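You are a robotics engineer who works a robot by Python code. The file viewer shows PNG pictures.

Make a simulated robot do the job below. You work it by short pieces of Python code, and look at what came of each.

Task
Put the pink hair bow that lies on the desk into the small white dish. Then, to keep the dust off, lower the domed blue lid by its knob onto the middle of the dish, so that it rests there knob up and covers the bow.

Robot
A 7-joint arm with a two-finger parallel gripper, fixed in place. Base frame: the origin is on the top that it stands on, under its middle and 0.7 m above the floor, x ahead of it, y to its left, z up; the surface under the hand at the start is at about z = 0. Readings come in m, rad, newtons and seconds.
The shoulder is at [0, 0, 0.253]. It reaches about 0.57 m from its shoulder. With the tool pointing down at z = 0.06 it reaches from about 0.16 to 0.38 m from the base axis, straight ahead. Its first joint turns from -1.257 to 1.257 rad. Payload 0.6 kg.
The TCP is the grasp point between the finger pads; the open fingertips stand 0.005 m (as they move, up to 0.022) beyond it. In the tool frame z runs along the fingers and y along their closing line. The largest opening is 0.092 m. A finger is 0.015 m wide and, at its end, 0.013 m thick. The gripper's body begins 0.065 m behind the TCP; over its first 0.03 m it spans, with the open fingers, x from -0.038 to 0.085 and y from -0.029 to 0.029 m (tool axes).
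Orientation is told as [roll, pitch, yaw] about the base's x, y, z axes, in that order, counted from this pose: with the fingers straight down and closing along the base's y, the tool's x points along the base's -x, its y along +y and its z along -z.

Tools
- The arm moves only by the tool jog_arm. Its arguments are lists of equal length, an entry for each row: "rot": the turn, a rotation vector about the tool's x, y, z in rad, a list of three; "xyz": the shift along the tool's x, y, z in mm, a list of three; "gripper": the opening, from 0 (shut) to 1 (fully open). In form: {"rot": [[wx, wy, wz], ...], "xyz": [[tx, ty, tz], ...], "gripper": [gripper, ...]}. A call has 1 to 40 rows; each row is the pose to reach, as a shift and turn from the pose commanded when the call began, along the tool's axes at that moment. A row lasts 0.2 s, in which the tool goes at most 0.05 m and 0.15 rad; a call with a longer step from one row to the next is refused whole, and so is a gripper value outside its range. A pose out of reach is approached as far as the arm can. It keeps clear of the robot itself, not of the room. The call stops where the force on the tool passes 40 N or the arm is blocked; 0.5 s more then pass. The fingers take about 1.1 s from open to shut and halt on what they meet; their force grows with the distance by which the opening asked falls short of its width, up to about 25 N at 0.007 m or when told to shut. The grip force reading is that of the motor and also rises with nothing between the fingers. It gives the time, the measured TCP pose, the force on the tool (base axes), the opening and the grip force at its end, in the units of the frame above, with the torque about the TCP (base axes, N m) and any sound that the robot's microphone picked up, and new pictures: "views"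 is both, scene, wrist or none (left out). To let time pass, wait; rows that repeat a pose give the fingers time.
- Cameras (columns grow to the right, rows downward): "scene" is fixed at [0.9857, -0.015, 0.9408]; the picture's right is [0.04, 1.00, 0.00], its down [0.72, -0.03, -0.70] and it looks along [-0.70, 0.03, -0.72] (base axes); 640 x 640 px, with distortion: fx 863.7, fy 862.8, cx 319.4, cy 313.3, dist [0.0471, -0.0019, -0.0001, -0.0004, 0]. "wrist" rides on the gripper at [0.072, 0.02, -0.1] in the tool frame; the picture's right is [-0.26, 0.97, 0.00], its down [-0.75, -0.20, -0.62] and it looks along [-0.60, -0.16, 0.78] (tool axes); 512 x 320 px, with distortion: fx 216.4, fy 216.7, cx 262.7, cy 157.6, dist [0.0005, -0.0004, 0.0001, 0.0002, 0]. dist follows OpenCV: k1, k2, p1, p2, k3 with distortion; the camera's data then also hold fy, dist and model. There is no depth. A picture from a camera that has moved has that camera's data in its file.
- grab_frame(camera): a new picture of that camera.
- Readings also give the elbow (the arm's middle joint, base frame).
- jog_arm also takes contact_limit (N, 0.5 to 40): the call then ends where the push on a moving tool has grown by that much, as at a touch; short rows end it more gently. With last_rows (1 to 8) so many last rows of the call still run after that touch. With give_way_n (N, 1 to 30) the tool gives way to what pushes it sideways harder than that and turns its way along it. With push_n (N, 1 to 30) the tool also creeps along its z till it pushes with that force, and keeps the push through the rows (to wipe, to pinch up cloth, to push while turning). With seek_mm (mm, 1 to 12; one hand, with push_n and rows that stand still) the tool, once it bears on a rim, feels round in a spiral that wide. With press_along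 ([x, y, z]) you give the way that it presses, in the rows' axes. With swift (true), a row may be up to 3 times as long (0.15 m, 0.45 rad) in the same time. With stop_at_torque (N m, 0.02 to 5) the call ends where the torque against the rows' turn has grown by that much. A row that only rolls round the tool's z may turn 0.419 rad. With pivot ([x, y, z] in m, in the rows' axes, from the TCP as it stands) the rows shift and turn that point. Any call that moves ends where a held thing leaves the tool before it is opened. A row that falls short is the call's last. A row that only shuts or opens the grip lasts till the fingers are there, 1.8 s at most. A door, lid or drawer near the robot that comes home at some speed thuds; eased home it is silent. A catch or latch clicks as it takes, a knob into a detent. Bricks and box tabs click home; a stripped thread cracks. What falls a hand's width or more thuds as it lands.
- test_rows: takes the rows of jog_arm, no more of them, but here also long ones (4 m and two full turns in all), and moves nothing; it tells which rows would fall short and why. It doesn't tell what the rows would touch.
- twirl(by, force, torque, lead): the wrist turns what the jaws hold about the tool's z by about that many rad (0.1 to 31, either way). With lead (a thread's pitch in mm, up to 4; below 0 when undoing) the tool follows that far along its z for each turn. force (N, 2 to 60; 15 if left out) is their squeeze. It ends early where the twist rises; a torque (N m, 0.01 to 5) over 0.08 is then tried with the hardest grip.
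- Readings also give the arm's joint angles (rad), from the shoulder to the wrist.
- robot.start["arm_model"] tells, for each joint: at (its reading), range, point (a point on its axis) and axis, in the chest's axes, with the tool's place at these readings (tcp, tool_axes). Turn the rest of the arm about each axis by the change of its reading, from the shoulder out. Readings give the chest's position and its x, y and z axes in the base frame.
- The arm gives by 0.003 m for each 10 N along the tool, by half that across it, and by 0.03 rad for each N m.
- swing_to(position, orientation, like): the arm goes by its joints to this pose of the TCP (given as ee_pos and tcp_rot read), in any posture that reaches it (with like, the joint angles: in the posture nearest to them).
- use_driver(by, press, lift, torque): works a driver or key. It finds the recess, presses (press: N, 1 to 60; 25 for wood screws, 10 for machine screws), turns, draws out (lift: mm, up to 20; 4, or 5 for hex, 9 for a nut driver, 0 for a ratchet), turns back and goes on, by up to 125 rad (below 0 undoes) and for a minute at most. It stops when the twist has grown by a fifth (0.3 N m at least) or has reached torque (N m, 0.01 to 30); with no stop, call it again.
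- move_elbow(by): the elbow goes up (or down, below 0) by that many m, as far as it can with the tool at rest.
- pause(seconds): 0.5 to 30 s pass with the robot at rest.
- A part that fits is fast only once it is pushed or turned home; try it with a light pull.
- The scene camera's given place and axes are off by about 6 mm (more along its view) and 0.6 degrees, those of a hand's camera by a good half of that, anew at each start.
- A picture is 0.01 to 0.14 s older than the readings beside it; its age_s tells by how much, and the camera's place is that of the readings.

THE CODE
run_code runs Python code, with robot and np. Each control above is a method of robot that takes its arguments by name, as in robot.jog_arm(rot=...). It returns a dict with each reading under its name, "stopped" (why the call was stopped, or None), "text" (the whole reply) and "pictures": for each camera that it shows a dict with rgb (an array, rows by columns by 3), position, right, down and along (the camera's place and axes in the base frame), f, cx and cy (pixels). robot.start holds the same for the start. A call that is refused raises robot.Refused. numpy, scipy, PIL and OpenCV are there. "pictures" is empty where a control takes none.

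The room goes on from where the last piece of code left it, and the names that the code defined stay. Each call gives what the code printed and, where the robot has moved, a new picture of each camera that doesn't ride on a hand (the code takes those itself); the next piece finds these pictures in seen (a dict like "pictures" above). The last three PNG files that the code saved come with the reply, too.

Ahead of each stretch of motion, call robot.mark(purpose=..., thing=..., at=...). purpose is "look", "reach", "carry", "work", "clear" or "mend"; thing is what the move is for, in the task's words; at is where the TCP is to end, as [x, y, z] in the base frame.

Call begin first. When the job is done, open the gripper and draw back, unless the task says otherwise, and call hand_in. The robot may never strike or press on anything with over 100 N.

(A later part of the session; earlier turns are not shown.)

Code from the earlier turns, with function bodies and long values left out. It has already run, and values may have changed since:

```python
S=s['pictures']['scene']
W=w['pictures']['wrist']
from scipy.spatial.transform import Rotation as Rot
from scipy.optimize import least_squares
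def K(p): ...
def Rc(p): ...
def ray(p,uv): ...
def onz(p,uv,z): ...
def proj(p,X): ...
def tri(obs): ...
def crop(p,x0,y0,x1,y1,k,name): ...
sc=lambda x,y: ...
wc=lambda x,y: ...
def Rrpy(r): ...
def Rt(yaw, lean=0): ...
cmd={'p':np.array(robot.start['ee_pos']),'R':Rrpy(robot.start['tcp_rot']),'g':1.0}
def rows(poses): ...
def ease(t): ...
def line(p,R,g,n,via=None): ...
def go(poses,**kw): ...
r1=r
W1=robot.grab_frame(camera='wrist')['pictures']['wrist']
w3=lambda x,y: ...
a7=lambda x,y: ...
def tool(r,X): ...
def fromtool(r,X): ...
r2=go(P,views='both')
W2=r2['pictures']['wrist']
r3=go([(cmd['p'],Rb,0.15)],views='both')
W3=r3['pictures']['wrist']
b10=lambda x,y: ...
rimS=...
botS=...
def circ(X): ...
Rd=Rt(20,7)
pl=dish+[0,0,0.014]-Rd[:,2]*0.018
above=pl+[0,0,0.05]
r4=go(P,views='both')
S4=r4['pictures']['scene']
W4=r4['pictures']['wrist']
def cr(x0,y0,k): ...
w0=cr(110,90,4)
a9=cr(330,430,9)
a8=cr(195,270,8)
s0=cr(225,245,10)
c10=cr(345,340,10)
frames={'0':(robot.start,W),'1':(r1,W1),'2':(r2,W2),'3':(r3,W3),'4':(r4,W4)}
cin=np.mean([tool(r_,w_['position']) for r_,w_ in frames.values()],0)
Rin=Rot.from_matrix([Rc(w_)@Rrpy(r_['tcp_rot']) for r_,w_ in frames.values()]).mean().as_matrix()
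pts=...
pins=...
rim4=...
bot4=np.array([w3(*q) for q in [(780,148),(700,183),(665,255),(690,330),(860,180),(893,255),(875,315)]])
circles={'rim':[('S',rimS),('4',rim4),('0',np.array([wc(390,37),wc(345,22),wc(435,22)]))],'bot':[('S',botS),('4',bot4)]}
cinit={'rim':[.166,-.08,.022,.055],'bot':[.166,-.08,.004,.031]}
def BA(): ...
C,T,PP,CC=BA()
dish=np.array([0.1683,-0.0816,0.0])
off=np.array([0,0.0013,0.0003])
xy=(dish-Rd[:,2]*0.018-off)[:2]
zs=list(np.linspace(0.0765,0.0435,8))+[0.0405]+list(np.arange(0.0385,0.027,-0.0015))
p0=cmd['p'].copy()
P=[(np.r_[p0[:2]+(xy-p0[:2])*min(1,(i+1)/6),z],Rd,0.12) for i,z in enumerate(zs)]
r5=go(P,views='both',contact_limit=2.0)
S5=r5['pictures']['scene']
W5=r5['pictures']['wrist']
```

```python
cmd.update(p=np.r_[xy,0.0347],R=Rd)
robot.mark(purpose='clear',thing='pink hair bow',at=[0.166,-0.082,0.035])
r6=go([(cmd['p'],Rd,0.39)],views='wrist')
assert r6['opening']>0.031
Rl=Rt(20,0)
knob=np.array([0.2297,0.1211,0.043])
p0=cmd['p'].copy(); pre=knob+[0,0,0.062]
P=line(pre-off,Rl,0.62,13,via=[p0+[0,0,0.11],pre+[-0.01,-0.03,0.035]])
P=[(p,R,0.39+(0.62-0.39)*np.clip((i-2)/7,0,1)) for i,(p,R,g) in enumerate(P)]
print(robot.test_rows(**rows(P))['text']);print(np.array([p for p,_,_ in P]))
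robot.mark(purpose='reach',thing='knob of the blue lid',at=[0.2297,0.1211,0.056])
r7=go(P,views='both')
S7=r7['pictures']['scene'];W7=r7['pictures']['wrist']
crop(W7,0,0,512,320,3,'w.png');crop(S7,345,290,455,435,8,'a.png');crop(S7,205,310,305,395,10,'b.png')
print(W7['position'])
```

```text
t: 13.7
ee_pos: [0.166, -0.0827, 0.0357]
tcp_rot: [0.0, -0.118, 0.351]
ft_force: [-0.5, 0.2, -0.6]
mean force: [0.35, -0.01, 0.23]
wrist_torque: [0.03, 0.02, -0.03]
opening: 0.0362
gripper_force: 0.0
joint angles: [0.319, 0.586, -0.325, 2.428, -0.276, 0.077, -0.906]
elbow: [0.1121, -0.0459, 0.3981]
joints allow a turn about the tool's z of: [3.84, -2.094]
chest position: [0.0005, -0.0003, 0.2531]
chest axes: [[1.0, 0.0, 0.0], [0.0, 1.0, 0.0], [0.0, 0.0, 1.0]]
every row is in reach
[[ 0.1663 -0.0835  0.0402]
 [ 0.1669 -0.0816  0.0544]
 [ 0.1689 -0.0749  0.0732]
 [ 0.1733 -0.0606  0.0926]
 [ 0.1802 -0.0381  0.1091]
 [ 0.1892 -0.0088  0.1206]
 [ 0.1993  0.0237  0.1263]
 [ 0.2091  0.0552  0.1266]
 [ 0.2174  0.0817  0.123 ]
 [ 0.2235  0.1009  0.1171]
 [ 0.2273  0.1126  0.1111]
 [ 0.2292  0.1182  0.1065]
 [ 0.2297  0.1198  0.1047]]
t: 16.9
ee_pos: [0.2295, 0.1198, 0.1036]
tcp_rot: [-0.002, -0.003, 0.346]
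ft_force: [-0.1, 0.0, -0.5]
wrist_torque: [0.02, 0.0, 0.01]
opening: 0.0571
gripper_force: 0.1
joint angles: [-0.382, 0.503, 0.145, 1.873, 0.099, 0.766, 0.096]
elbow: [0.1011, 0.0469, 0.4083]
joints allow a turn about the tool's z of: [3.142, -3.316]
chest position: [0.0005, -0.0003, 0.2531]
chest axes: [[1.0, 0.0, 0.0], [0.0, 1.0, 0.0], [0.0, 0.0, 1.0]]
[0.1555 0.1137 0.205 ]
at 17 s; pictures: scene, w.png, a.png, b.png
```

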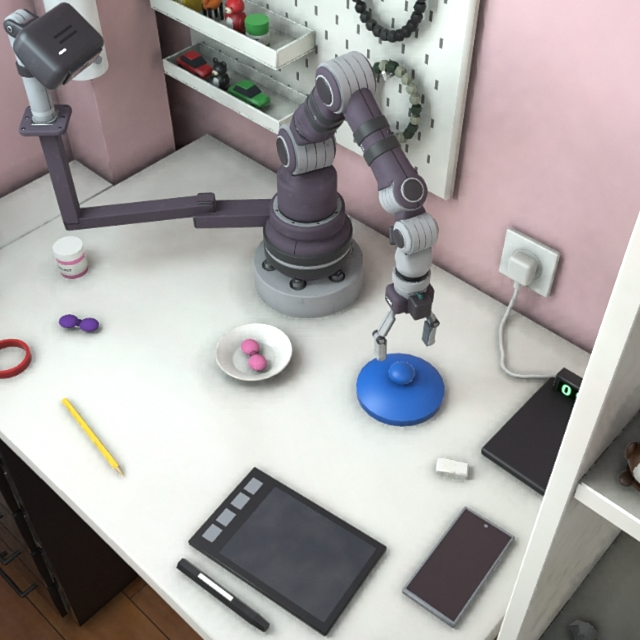

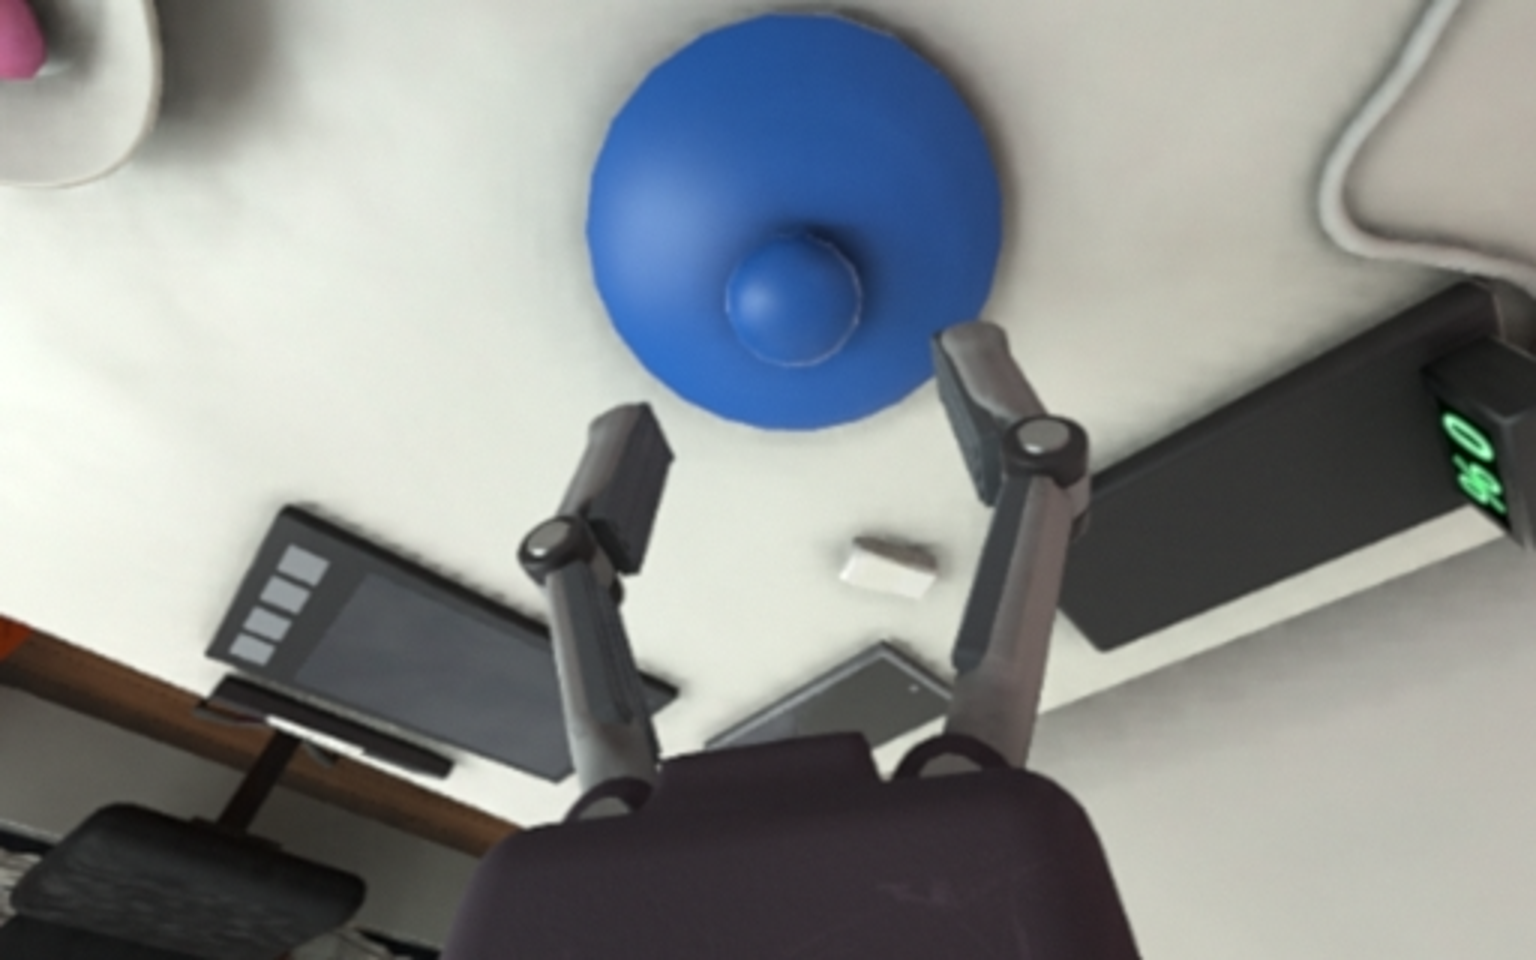

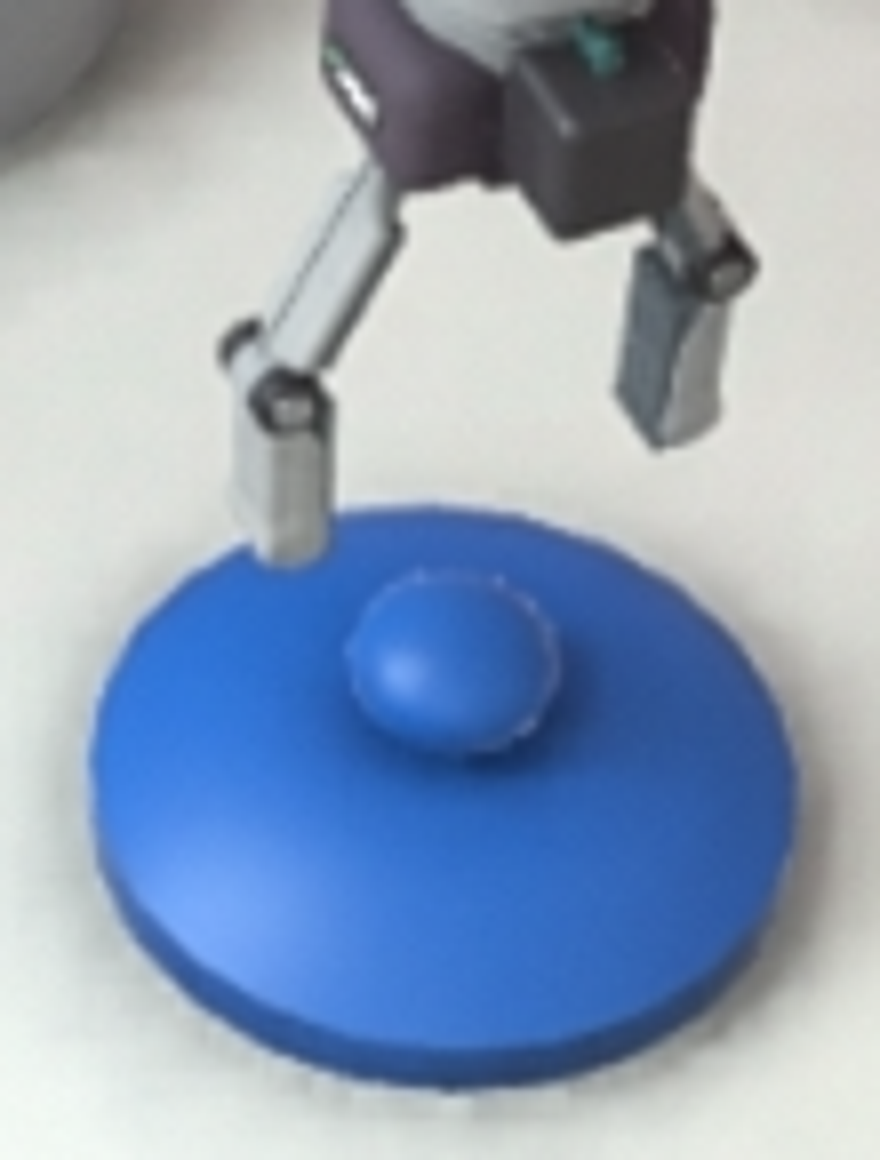

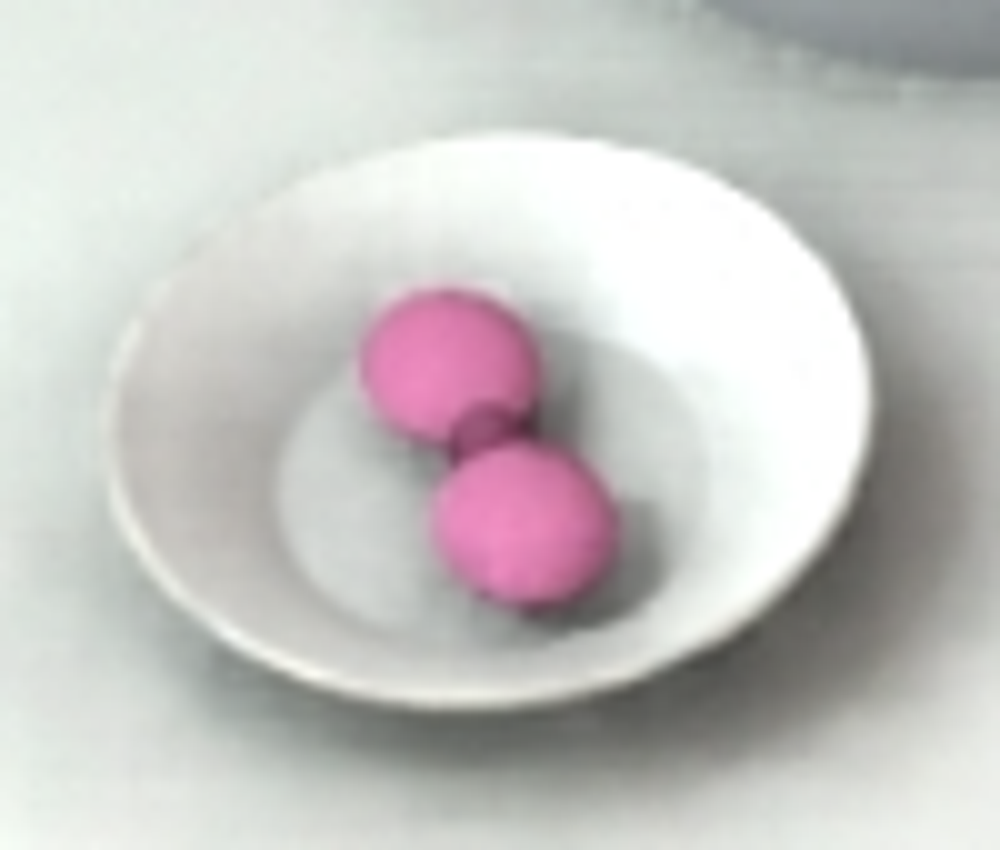

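```python
frames['5']=(r5,W5);frames['7']=(r7,W7)
d8=cr(345,290,8)
pts['b1'].append(('7',w3(303,565)));pts['b2'].append(('7',w3(285,595)));pts['b3'].append(('7',w3(268,623)));pts['b4'].append(('7',w3(252,649)))
pts['dot'].append(('7',w3(913,688)));pts['knob'].append(('7',w3(795,299)));pts['tip'].append(('5',w3(354,715)))
pins+=[('5',2,'S',1,a8(572,515)),('5',2,'S',-1,a8(367,573)),('7',3,'S',1,d8(727,272)),('7',3,'S',-1,d8(290,408)),('7',3,'W',1,w3(1044,435)),('7',3,'W',-1,w3(546,538))]
circles['rim']+=[('5',np.array([w3(*q) for q in [(810,121),(700,138),(600,195),(535,275),(511,355),(535,445),(600,518),(800,576),(985,503),(1055,410),(1077,325),(1040,228),(940,150)]])),('7',np.array([w3(*q) for q in [(162,60),(145,140),(55,189)]]))]
circles['lid']=[('S',np.array([c10(*q) for q in [(540,128),(750,178),(900,290),(996,480),(930,665),(780,772),(570,810),(350,765),(200,660),(113,460),(170,290),(330,168)]])),
 ('7',np.array([w3(*q) for q in [(587,230),(605,320),(660,385),(790,431),(900,398),(985,305),(1002,215),(615,140)]]))]
cinit['lid']=[.23,.12,.012,.06]
import inspect
def BA():
    fk=list(frames);pk=list(pts);ck=list(circles);ng=3+max(p[1] for p in pins)
    def unpack(x):
        i=0;o={}
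        for n,l in [('s',6),('w',6),('f',6*len(fk)),('p',3*len(pk)),('c',4*len(ck)),('g',ng)]: o[n]=x[i:i+l];i+=l
        return o
    def mk(p,pos,R): q=dict(p);q.update(position=pos,right=R[0],down=R[1],along=R[2]);return q
    base={k:((np.array(r_['ee_pos'])+w_['position']-Rc(w_).T@Rin@cin)/2,Rot.from_matrix([Rrpy(r_['tcp_rot']),Rc(w_).T@Rin]).mean().as_matrix()) for k,(r_,w_) in frames.items()}
    def cams(o):
        C={'S':mk(S,S['position']+o['s'][:3],Rot.from_rotvec(o['s'][3:]).as_matrix()@Rc(S))};T={}
        for k,d in zip(fk,o['f'].reshape(-1,6)):
            pa,Ra=base[k]
            R=Rot.from_rotvec(d[3:]).as_matrix()@Ra;p=pa+d[:3];T[k]=(p,R)
            C[k]=mk(frames[k][1],p+R@(cin+o['w'][:3]),Rot.from_rotvec(o['w'][3:]).as_matrix()@Rin@R.T)
        return C,T
    def res(x):
        o=unpack(x);C,T=cams(o)
        e=[o['s'][:3]/.006,o['s'][3:]/.008,o['w'][:3]/.003,o['w'][3:]/.005,(o['f'].reshape(-1,6)/[.0008,.0008,.0008,.003,.003,.003]).ravel()]
        PP=dict(zip(pk,o['p'].reshape(-1,3)))
        for k,X in PP.items():
            for c,uv in pts[k]: e.append((proj(C[c],X)[0]-uv)/.5)
        cc=dict(zip(ck,o['c'].reshape(-1,4)))
        for k,c4 in cc.items():
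            for c,uv in circles[k]:
                X=onz(C[c],uv,c4[2]);e.append((np.hypot(X[:,0]-c4[0],X[:,1]-c4[1])-c4[3])/.001)
        e.append((cc['rim'][:2]-cc['bot'][:2])/.0003);e.append((cc['lid'][:2]-PP['knob'][:2])/.001)
        g=o['g']
        for k,cl,c,sd,uv in pins:
            X=T[k][0]+T[k][1]@[g[0]*(1 if c=='W' else -1),sd*(frames[k][0]['opening']/2+g[1]),g[2+cl]]
            e.append((proj(C['S' if c=='S' else k],X)[0]-uv)/(.4 if c=='S' else .8))
        return np.concatenate(e)
    x0=np.r_[np.zeros(12+6*len(fk)),np.concatenate([tri([(S if c=='S' else frames[c][1],uv) for c,uv in pts[k]])[0] for k in pk]),np.concatenate([cinit[k] for k in ck]),.0083,.0096,-.039,[-.024]*(ng-3)]
    f=least_squares(res,x0,x_scale=.001,loss='soft_l1',max_nfev=25);o=unpack(f.x);C,T=cams(o)
    print('rms',np.sqrt(np.mean(f.fun**2)),'max',abs(f.fun).max());print('s',o['s'],'w',o['w'],'g',o['g'])
    PP=dict(zip(pk,o['p'].reshape(-1,3)));CC=dict(zip(ck,o['c'].reshape(-1,4)));print(PP);print(CC)
    return C,T,PP,CC
C,T,PP,CC=BA();print({k:v[0] for k,v in T.items()},cmd['p'])
X,e=tri([(C['S'],d8(617,397)),(C['7'],w3(933,336))]);print('tip',(X-T['7'][0])@T['7'][1],e)
print('knob in tool',(PP['knob']-T['7'][0])@T['7'][1])
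crop(W4,370,90,512,205,8,'a.png');crop(W5,390,125,512,245,8,'b.png')
```

```text
rms 0.5276164294948278 max 2.5214141557180145
s [-0.0006 -0.0012 -0.0025  0.0003  0.0044  0.0007] w [-0.0043 -0.0009 -0.0002 -0.0043  0.0029  0.0005] g [ 0.0086  0.0096 -0.0392 -0.0248 -0.0214 -0.0269]
{'b1': array([ 0.3813, -0.0795,  0.0111]), 'b2': array([ 0.4025, -0.0957,  0.0106]), 'b3': array([ 0.4241, -0.1121,  0.0107]), 'b4': array([ 0.4449, -0.128 ,  0.0109]), 'dot': array([0.4486, 0.201 , 0.0124]), 'tip': array([ 0.3559, -0.2441,  0.0054]), 'l1': array([0.384 , 0.0749, 0.0121]), 'l2': array([0.4132, 0.0884, 0.012 ]), 'knob': array([0.2297, 0.1207, 0.0432])}
{'rim': array([ 0.1686, -0.0816,  0.0265,  0.0543]), 'bot': array([ 0.1687, -0.0818,  0.011 ,  0.0308]), 'lid': array([0.2308, 0.1202, 0.0154, 0.0604])}
{'0': array([ 0.2813, -0.0279,  0.2314]), '1': array([0.3811, 0.0823, 0.0828]), '2': array([0.3951, 0.0818, 0.0253]), '3': array([0.3953, 0.0816, 0.0251]), '4': array([ 0.1645, -0.0807,  0.0808]), '5': array([ 0.1659, -0.0822,  0.0348]), '7': array([0.2298, 0.1202, 0.1041])} [0.2297 0.1198 0.1047]
tip [0.0058 0.0296 0.0134] [array([-0.1589,  0.0383]), array([0.3765, 0.0474])]
knob in tool [0.0002 0.0005 0.0608]
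at 17 s; pictures: a.png, b.png
```

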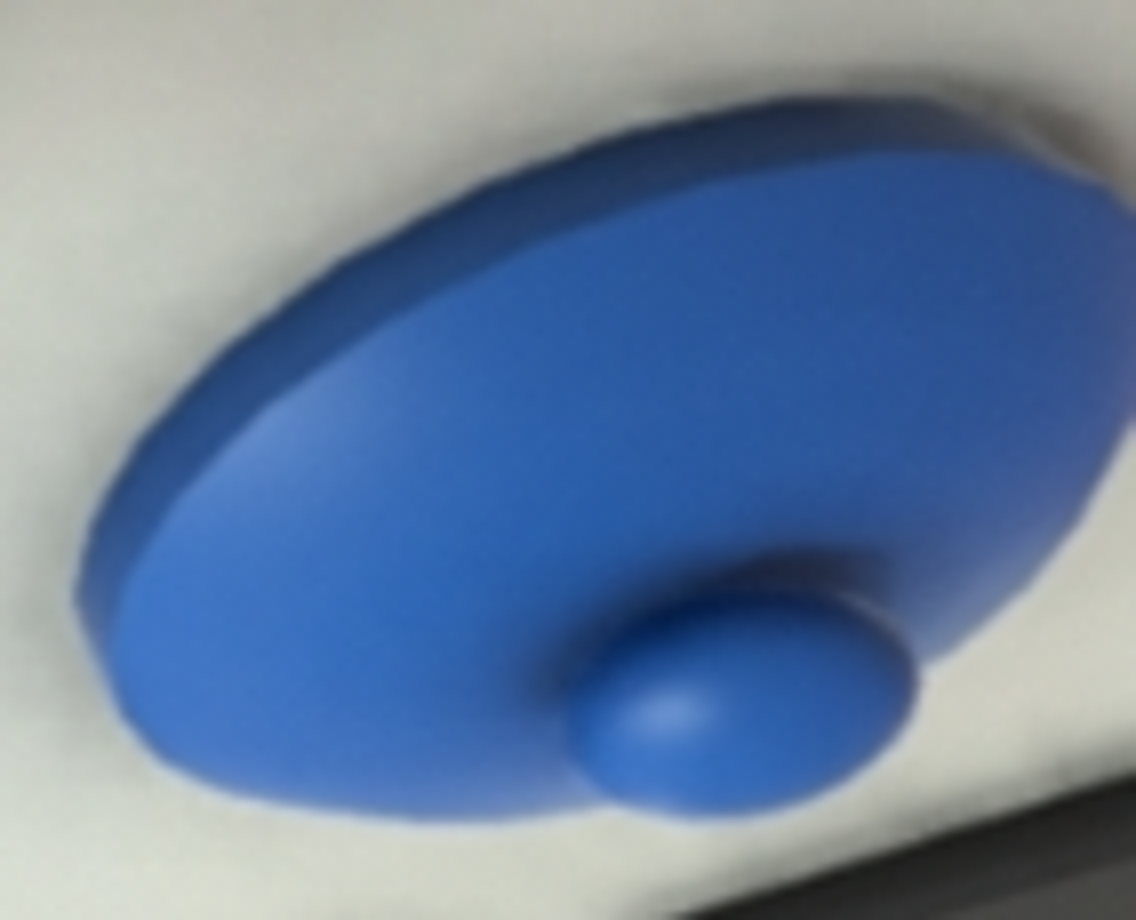

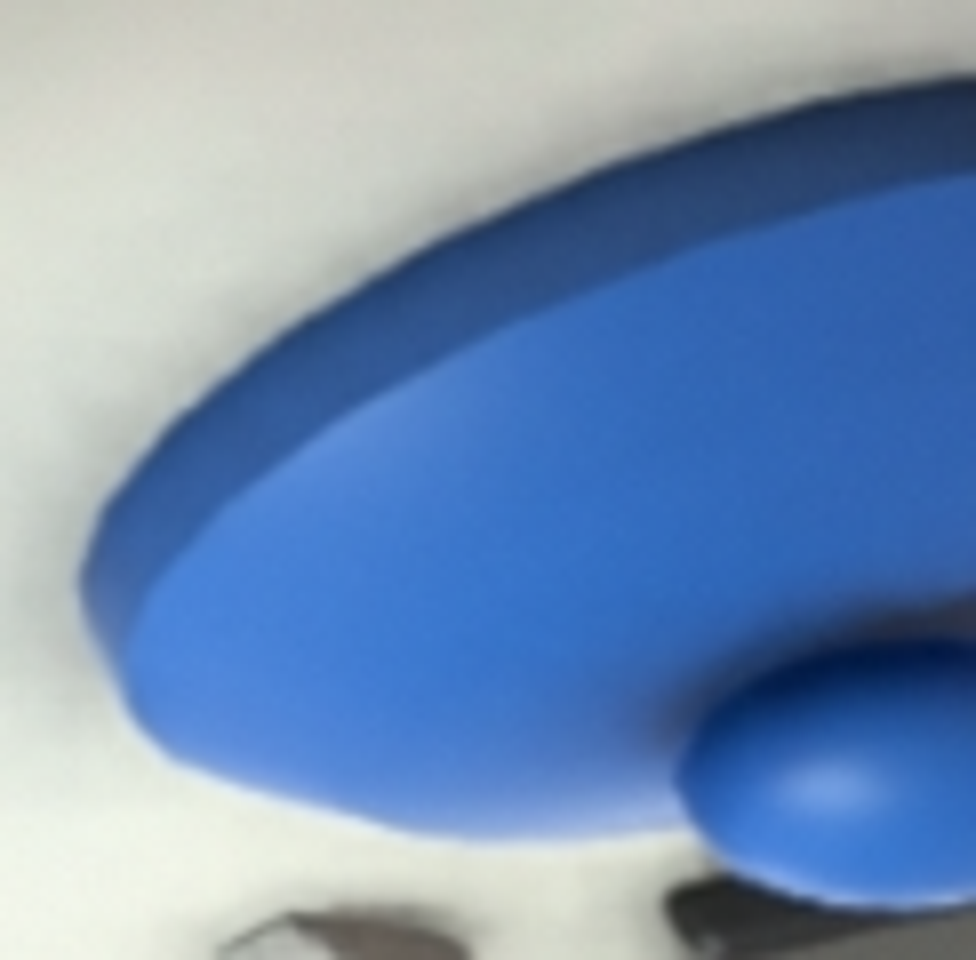

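```python
off=T['7'][0]-cmd['p']
tg=np.array([0.2302,0.1205,0.053])
robot.mark(purpose='reach',thing='knob of the blue lid',at=tg.tolist())
r8=go(line(tg-off,Rl,0.62,6),views='wrist')
assert r8['stopped'] is None and np.linalg.norm(r8['ft_force'])<2
r9=go([(cmd['p'],Rl,0.24)],views='both')
S9=r9['pictures']['scene'];W9=r9['pictures']['wrist']
crop(W9,0,0,512,320,3,'w.png');crop(S9,345,290,455,435,8,'a.png')
print(W9['position'])
```

```text
t: 18.6
ee_pos: [0.2302, 0.1225, 0.0544]
tcp_rot: [-0.002, -0.003, 0.346]
ft_force: [-0.7, 0.1, 0.0]
wrist_torque: [-0.02, 0.0, -0.02]
opening: 0.0571
gripper_force: 0.0
joint angles: [-0.394, 0.691, 0.136, 1.881, 0.105, 0.567, 0.098]
elbow: [0.13, 0.0565, 0.3835]
joints allow a turn about the tool's z of: [3.142, -3.316]
chest position: [0.0005, -0.0003, 0.2531]
chest axes: [[1.0, 0.0, 0.0], [0.0, 1.0, 0.0], [0.0, 0.0, 1.0]]
t: 19.6
ee_pos: [0.2302, 0.1224, 0.0544]
tcp_rot: [0.0, -0.003, 0.346]
ft_force: [-0.2, -0.4, -0.5]
mean force: [-0.16, -0.14, 0.29]
wrist_torque: [0.01, 0.01, -0.04]
opening: 0.0349
gripper_force: 24.5
joint angles: [-0.394, 0.691, 0.136, 1.883, 0.105, 0.565, 0.098]
elbow: [0.13, 0.0565, 0.3835]
joints allow a turn about the tool's z of: [3.142, -3.316]
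chest position: [0.0005, -0.0003, 0.2531]
chest axes: [[1.0, 0.0, 0.0], [0.0, 1.0, 0.0], [0.0, 0.0, 1.0]]
[0.1541 0.1145 0.1535]
at 20 s; pictures: scene, w.png, a.png
```

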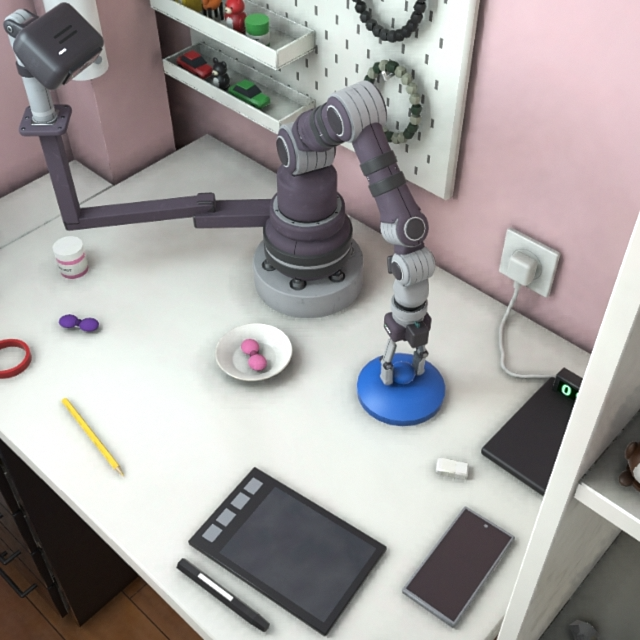

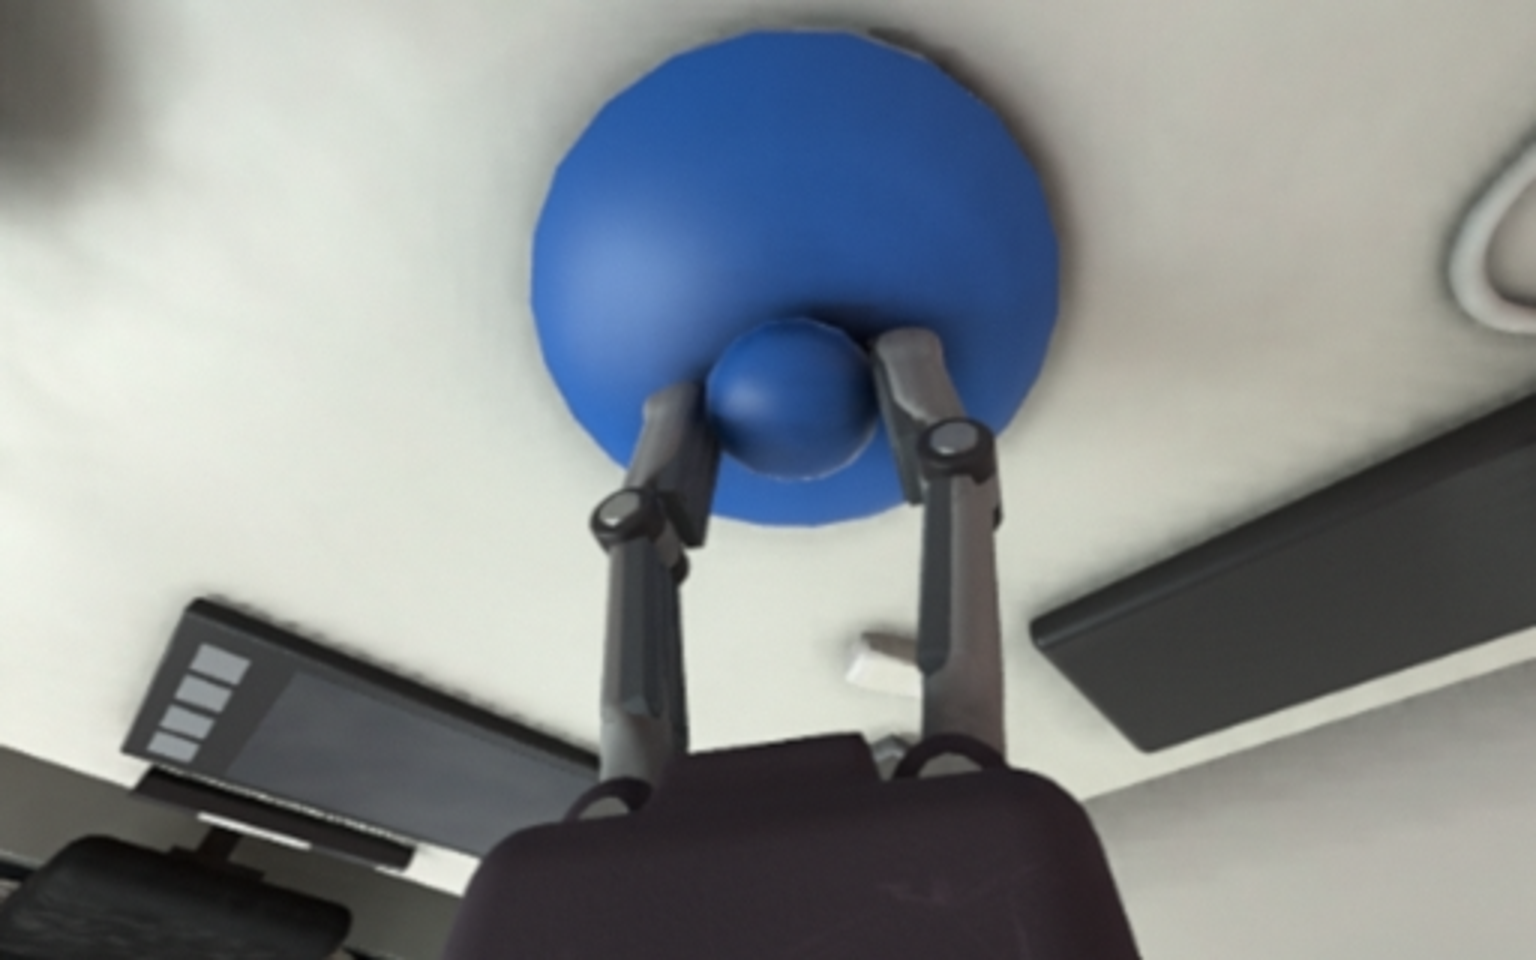

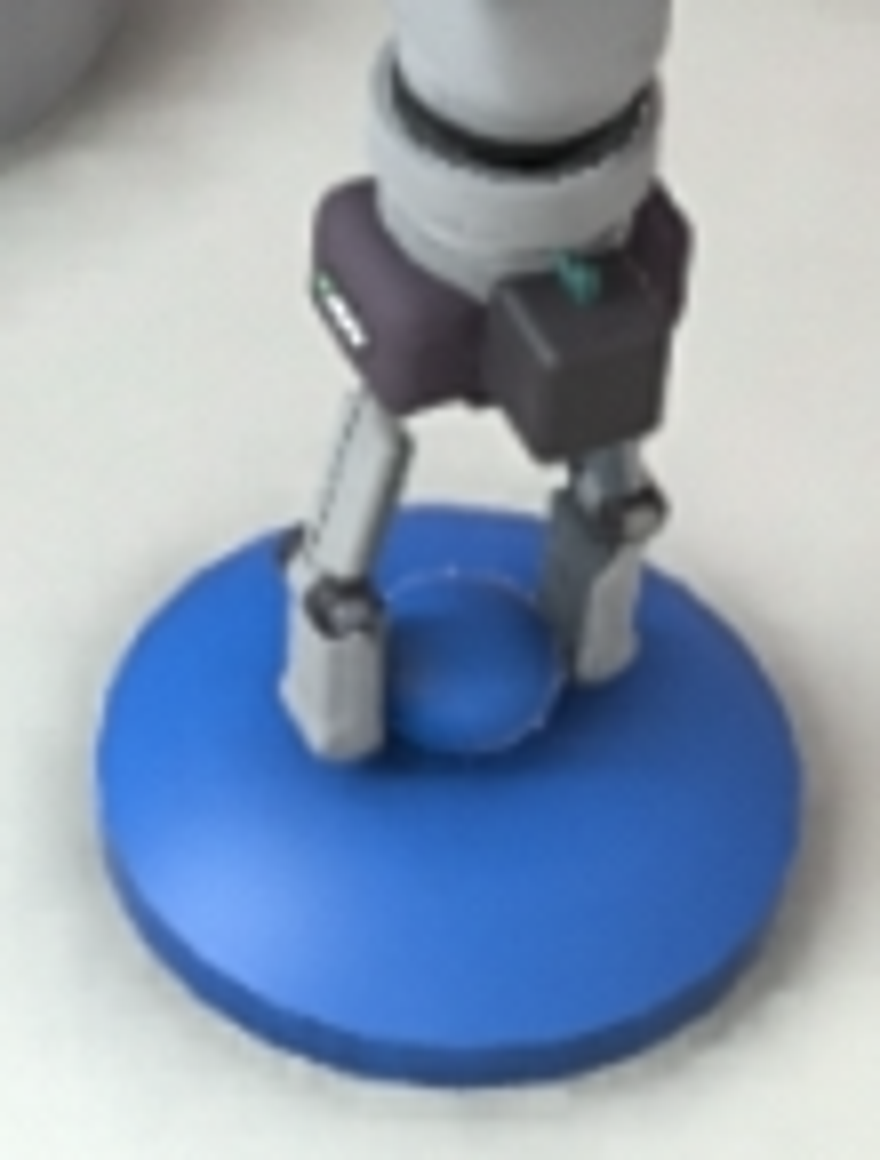

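```python
off=np.array([0,0.001,0])
dish=np.array([0.1686,-0.0816,0.0])
p0=cmd['p'].copy();above=dish+[0,0,0.100]
P=line(above-off,Rl,0.24,14,via=[p0+[0,0,0.085],above+[0.003,0.01,0.04]])
print(robot.test_rows(**rows(P+[(dish+[0,0,0.06],Rl,0.24)]))['text'])
robot.mark(purpose='carry',thing='domed blue lid',at=[0.1686,-0.0816,0.068])
r10=go(P,views='both')
S10=r10['pictures']['scene'];W10=r10['pictures']['wrist']
crop(W10,0,0,512,320,3,'w.png');crop(S10,195,270,315,400,8,'a.png')
print(W10['position'])
```

```text
every row is in reach
t: 22.7
ee_pos: [0.1694, -0.0802, 0.101]
tcp_rot: [0.0, 0.002, 0.346]
ft_force: [0.3, -0.2, -0.6]
wrist_torque: [-0.01, 0.05, -0.03]
opening: 0.0349
gripper_force: 24.8
joint angles: [0.178, 0.239, -0.302, 2.342, -0.08, 0.569, -0.777]
elbow: [0.0621, -0.0178, 0.434]
joints allow a turn about the tool's z of: [3.665, -2.094]
chest position: [0.0005, -0.0003, 0.2531]
chest axes: [[1.0, 0.0, 0.0], [0.0, 1.0, 0.0], [0.0, 0.0, 1.0]]
[ 0.0932 -0.0865  0.2028]
at 23 s; pictures: scene, w.png, a.png
```

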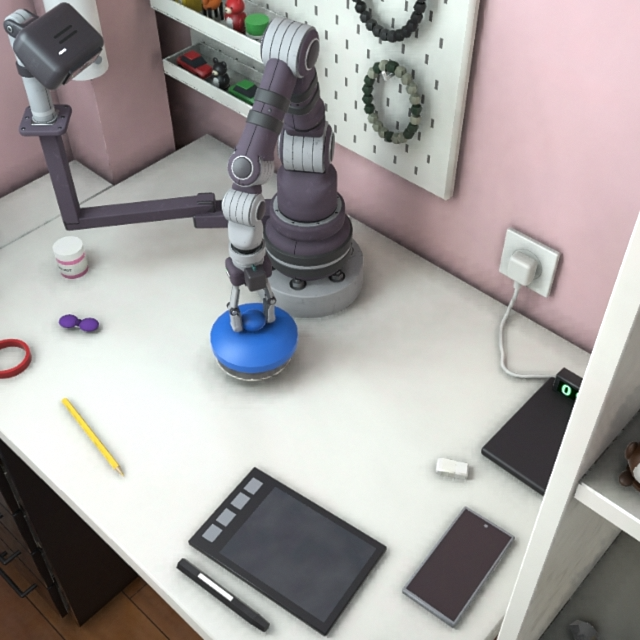

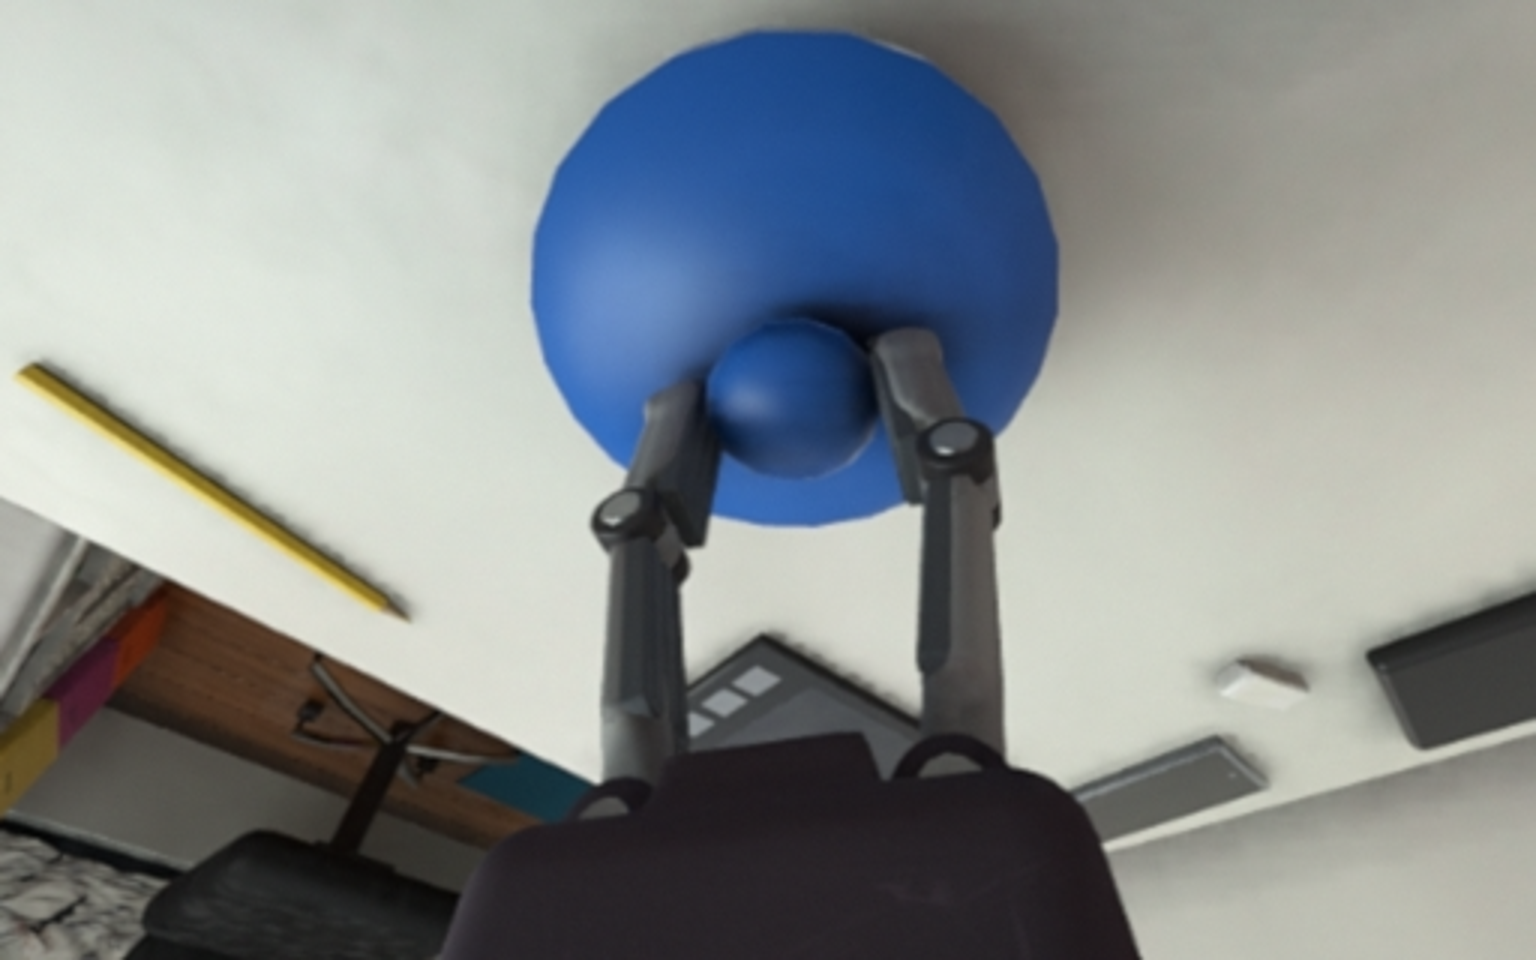

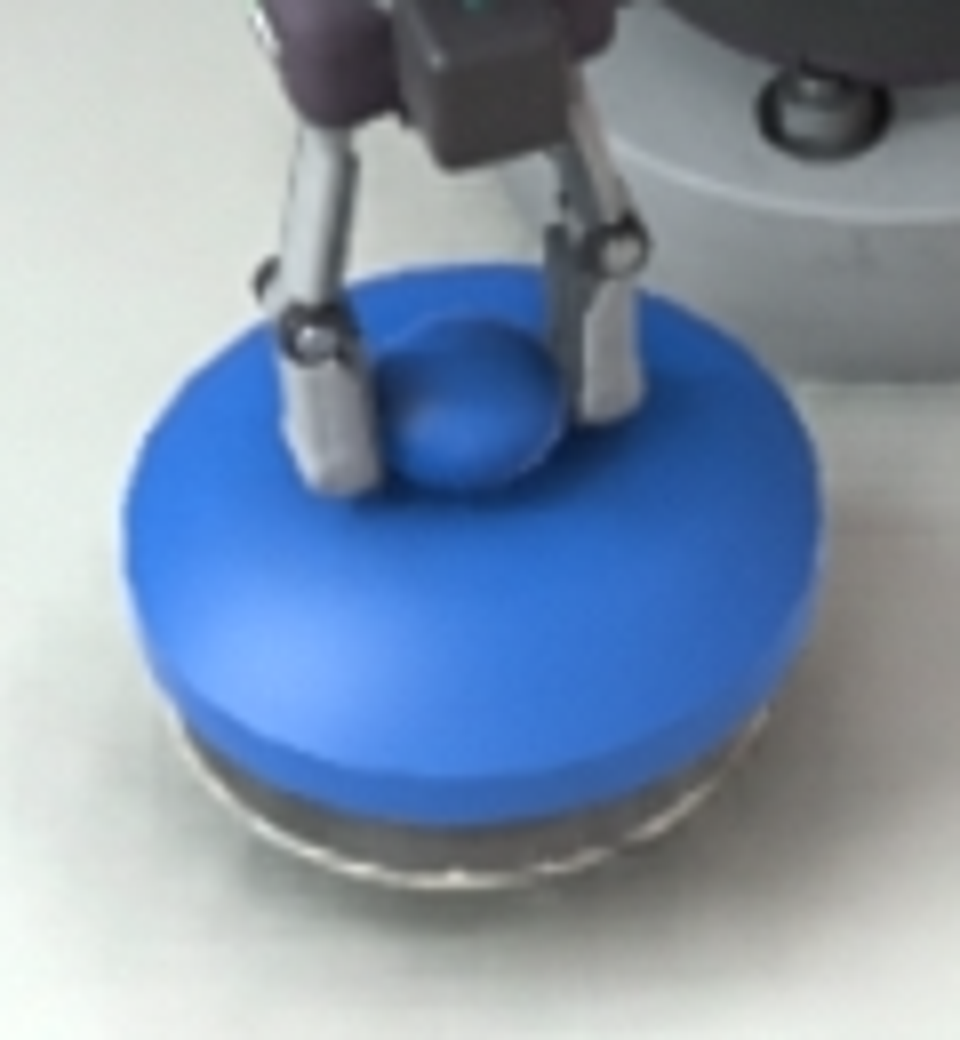

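```python
frames['10']=(r10,W10)
pts['b1'].append(('10',w3(757,682)));pts['b2'].append(('10',w3(724,704)));pts['tip'].append(('10',w3(412,621)));pts['dot'].append(('10',w3(1232,775)))
pts['knob2']=[('S',a8(472,403)),('10',w3(793,399))]
pins+=[('10',4,'S',1,a8(619,252)),('10',4,'S',-1,a8(316,341)),('10',4,'W',1,w3(953,438)),('10',4,'W',-1,w3(619,508))]
circles['lid2']=[('S',np.array([a8(*q) for q in [(480,261),(680,306),(780,390),(824,510),(770,645),(650,735),(450,778),(300,750),(180,665),(123,530),(150,425),(230,338)]])),
('10',np.array([w3(*q) for q in [(531,280),(547,375),(600,447),(800,526),(880,513),(1010,415),(1045,345),(1059,265),(560,168),(1035,175)]]))]
cinit['lid2']=[.169,-.081,.062,.06]
C,T,PP,CC=BA();print(T['10'][0],cmd['p'])
```

```text
rms 0.5402962176078319 max 2.5261781891908615
s [-0.0008 -0.0011 -0.0021  0.0006  0.0046  0.001 ] w [-0.0044 -0.0009 -0.0003 -0.0052  0.003   0.0007] g [ 0.0086  0.0096 -0.0393 -0.0249 -0.0214 -0.0269 -0.0228]
{'b1': array([ 0.3813, -0.0795,  0.0113]), 'b2': array([ 0.4025, -0.0957,  0.0109]), 'b3': array([ 0.4241, -0.1122,  0.0108]), 'b4': array([ 0.4449, -0.1281,  0.011 ]), 'dot': array([0.4485, 0.2009, 0.0124]), 'tip': array([ 0.3559, -0.2441,  0.0053]), 'l1': array([0.384 , 0.0749, 0.0121]), 'l2': array([0.4132, 0.0884, 0.0121]), 'knob': array([0.2296, 0.1206, 0.0433]), 'knob2': array([ 0.1681, -0.0792,  0.0889])}
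{'rim': array([ 0.1686, -0.0817,  0.0265,  0.0543]), 'bot': array([ 0.1687, -0.0819,  0.011 ,  0.0308]), 'lid': array([0.2308, 0.1201, 0.0155, 0.0604]), 'lid2': array([ 0.1679, -0.0794,  0.0618,  0.0606])}
[ 0.1684 -0.0792  0.1007] [ 0.1686 -0.0826  0.1   ]
at 23 s; pictures: none, as the robot has not moved
```

```python
p0=cmd['p'].copy();xy=p0[:2]+[0.0003,-0.0022]
zs=[0.0965,0.092,0.0875,0.0835,0.0805]+list(np.arange(0.0785,0.059,-0.0016))
P=[(np.r_[p0[:2]+(xy-p0[:2])*min(1,(i+1)/3),z],Rl,0.24) for i,z in enumerate(zs)]
robot.mark(purpose='carry',thing='domed blue lid',at=[0.1686,-0.0817,0.068])
r11=go(P,views='both',contact_limit=2.5)
S11=r11['pictures']['scene'];W11=r11['pictures']['wrist']
crop(W11,0,0,512,320,3,'w.png');crop(S11,195,270,315,400,8,'a.png')
print(W11['position'])
```

```text
t: 25.0
ee_pos: [0.1704, -0.0829, 0.077]
tcp_rot: [0.0, 0.002, 0.346]
ft_force: [0.7, -0.1, 1.1]
wrist_torque: [0.05, -0.02, 0.06]
opening: 0.0349
gripper_force: 24.8
joint angles: [0.204, 0.363, -0.302, 2.346, -0.115, 0.445, -0.785]
elbow: [0.0834, -0.0237, 0.4225]
joints allow a turn about the tool's z of: [3.665, -2.094]
chest position: [0.0005, -0.0003, 0.2531]
chest axes: [[1.0, 0.0, 0.0], [0.0, 1.0, 0.0], [0.0, 0.0, 1.0]]
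stopped in row 9: the force on the tool changed by as much as was asked; the commanded pose now lies on the row's line, as far along as the tool got
[ 0.0939 -0.0899  0.1778]
at 25 s; pictures: scene, w.png, a.png
```

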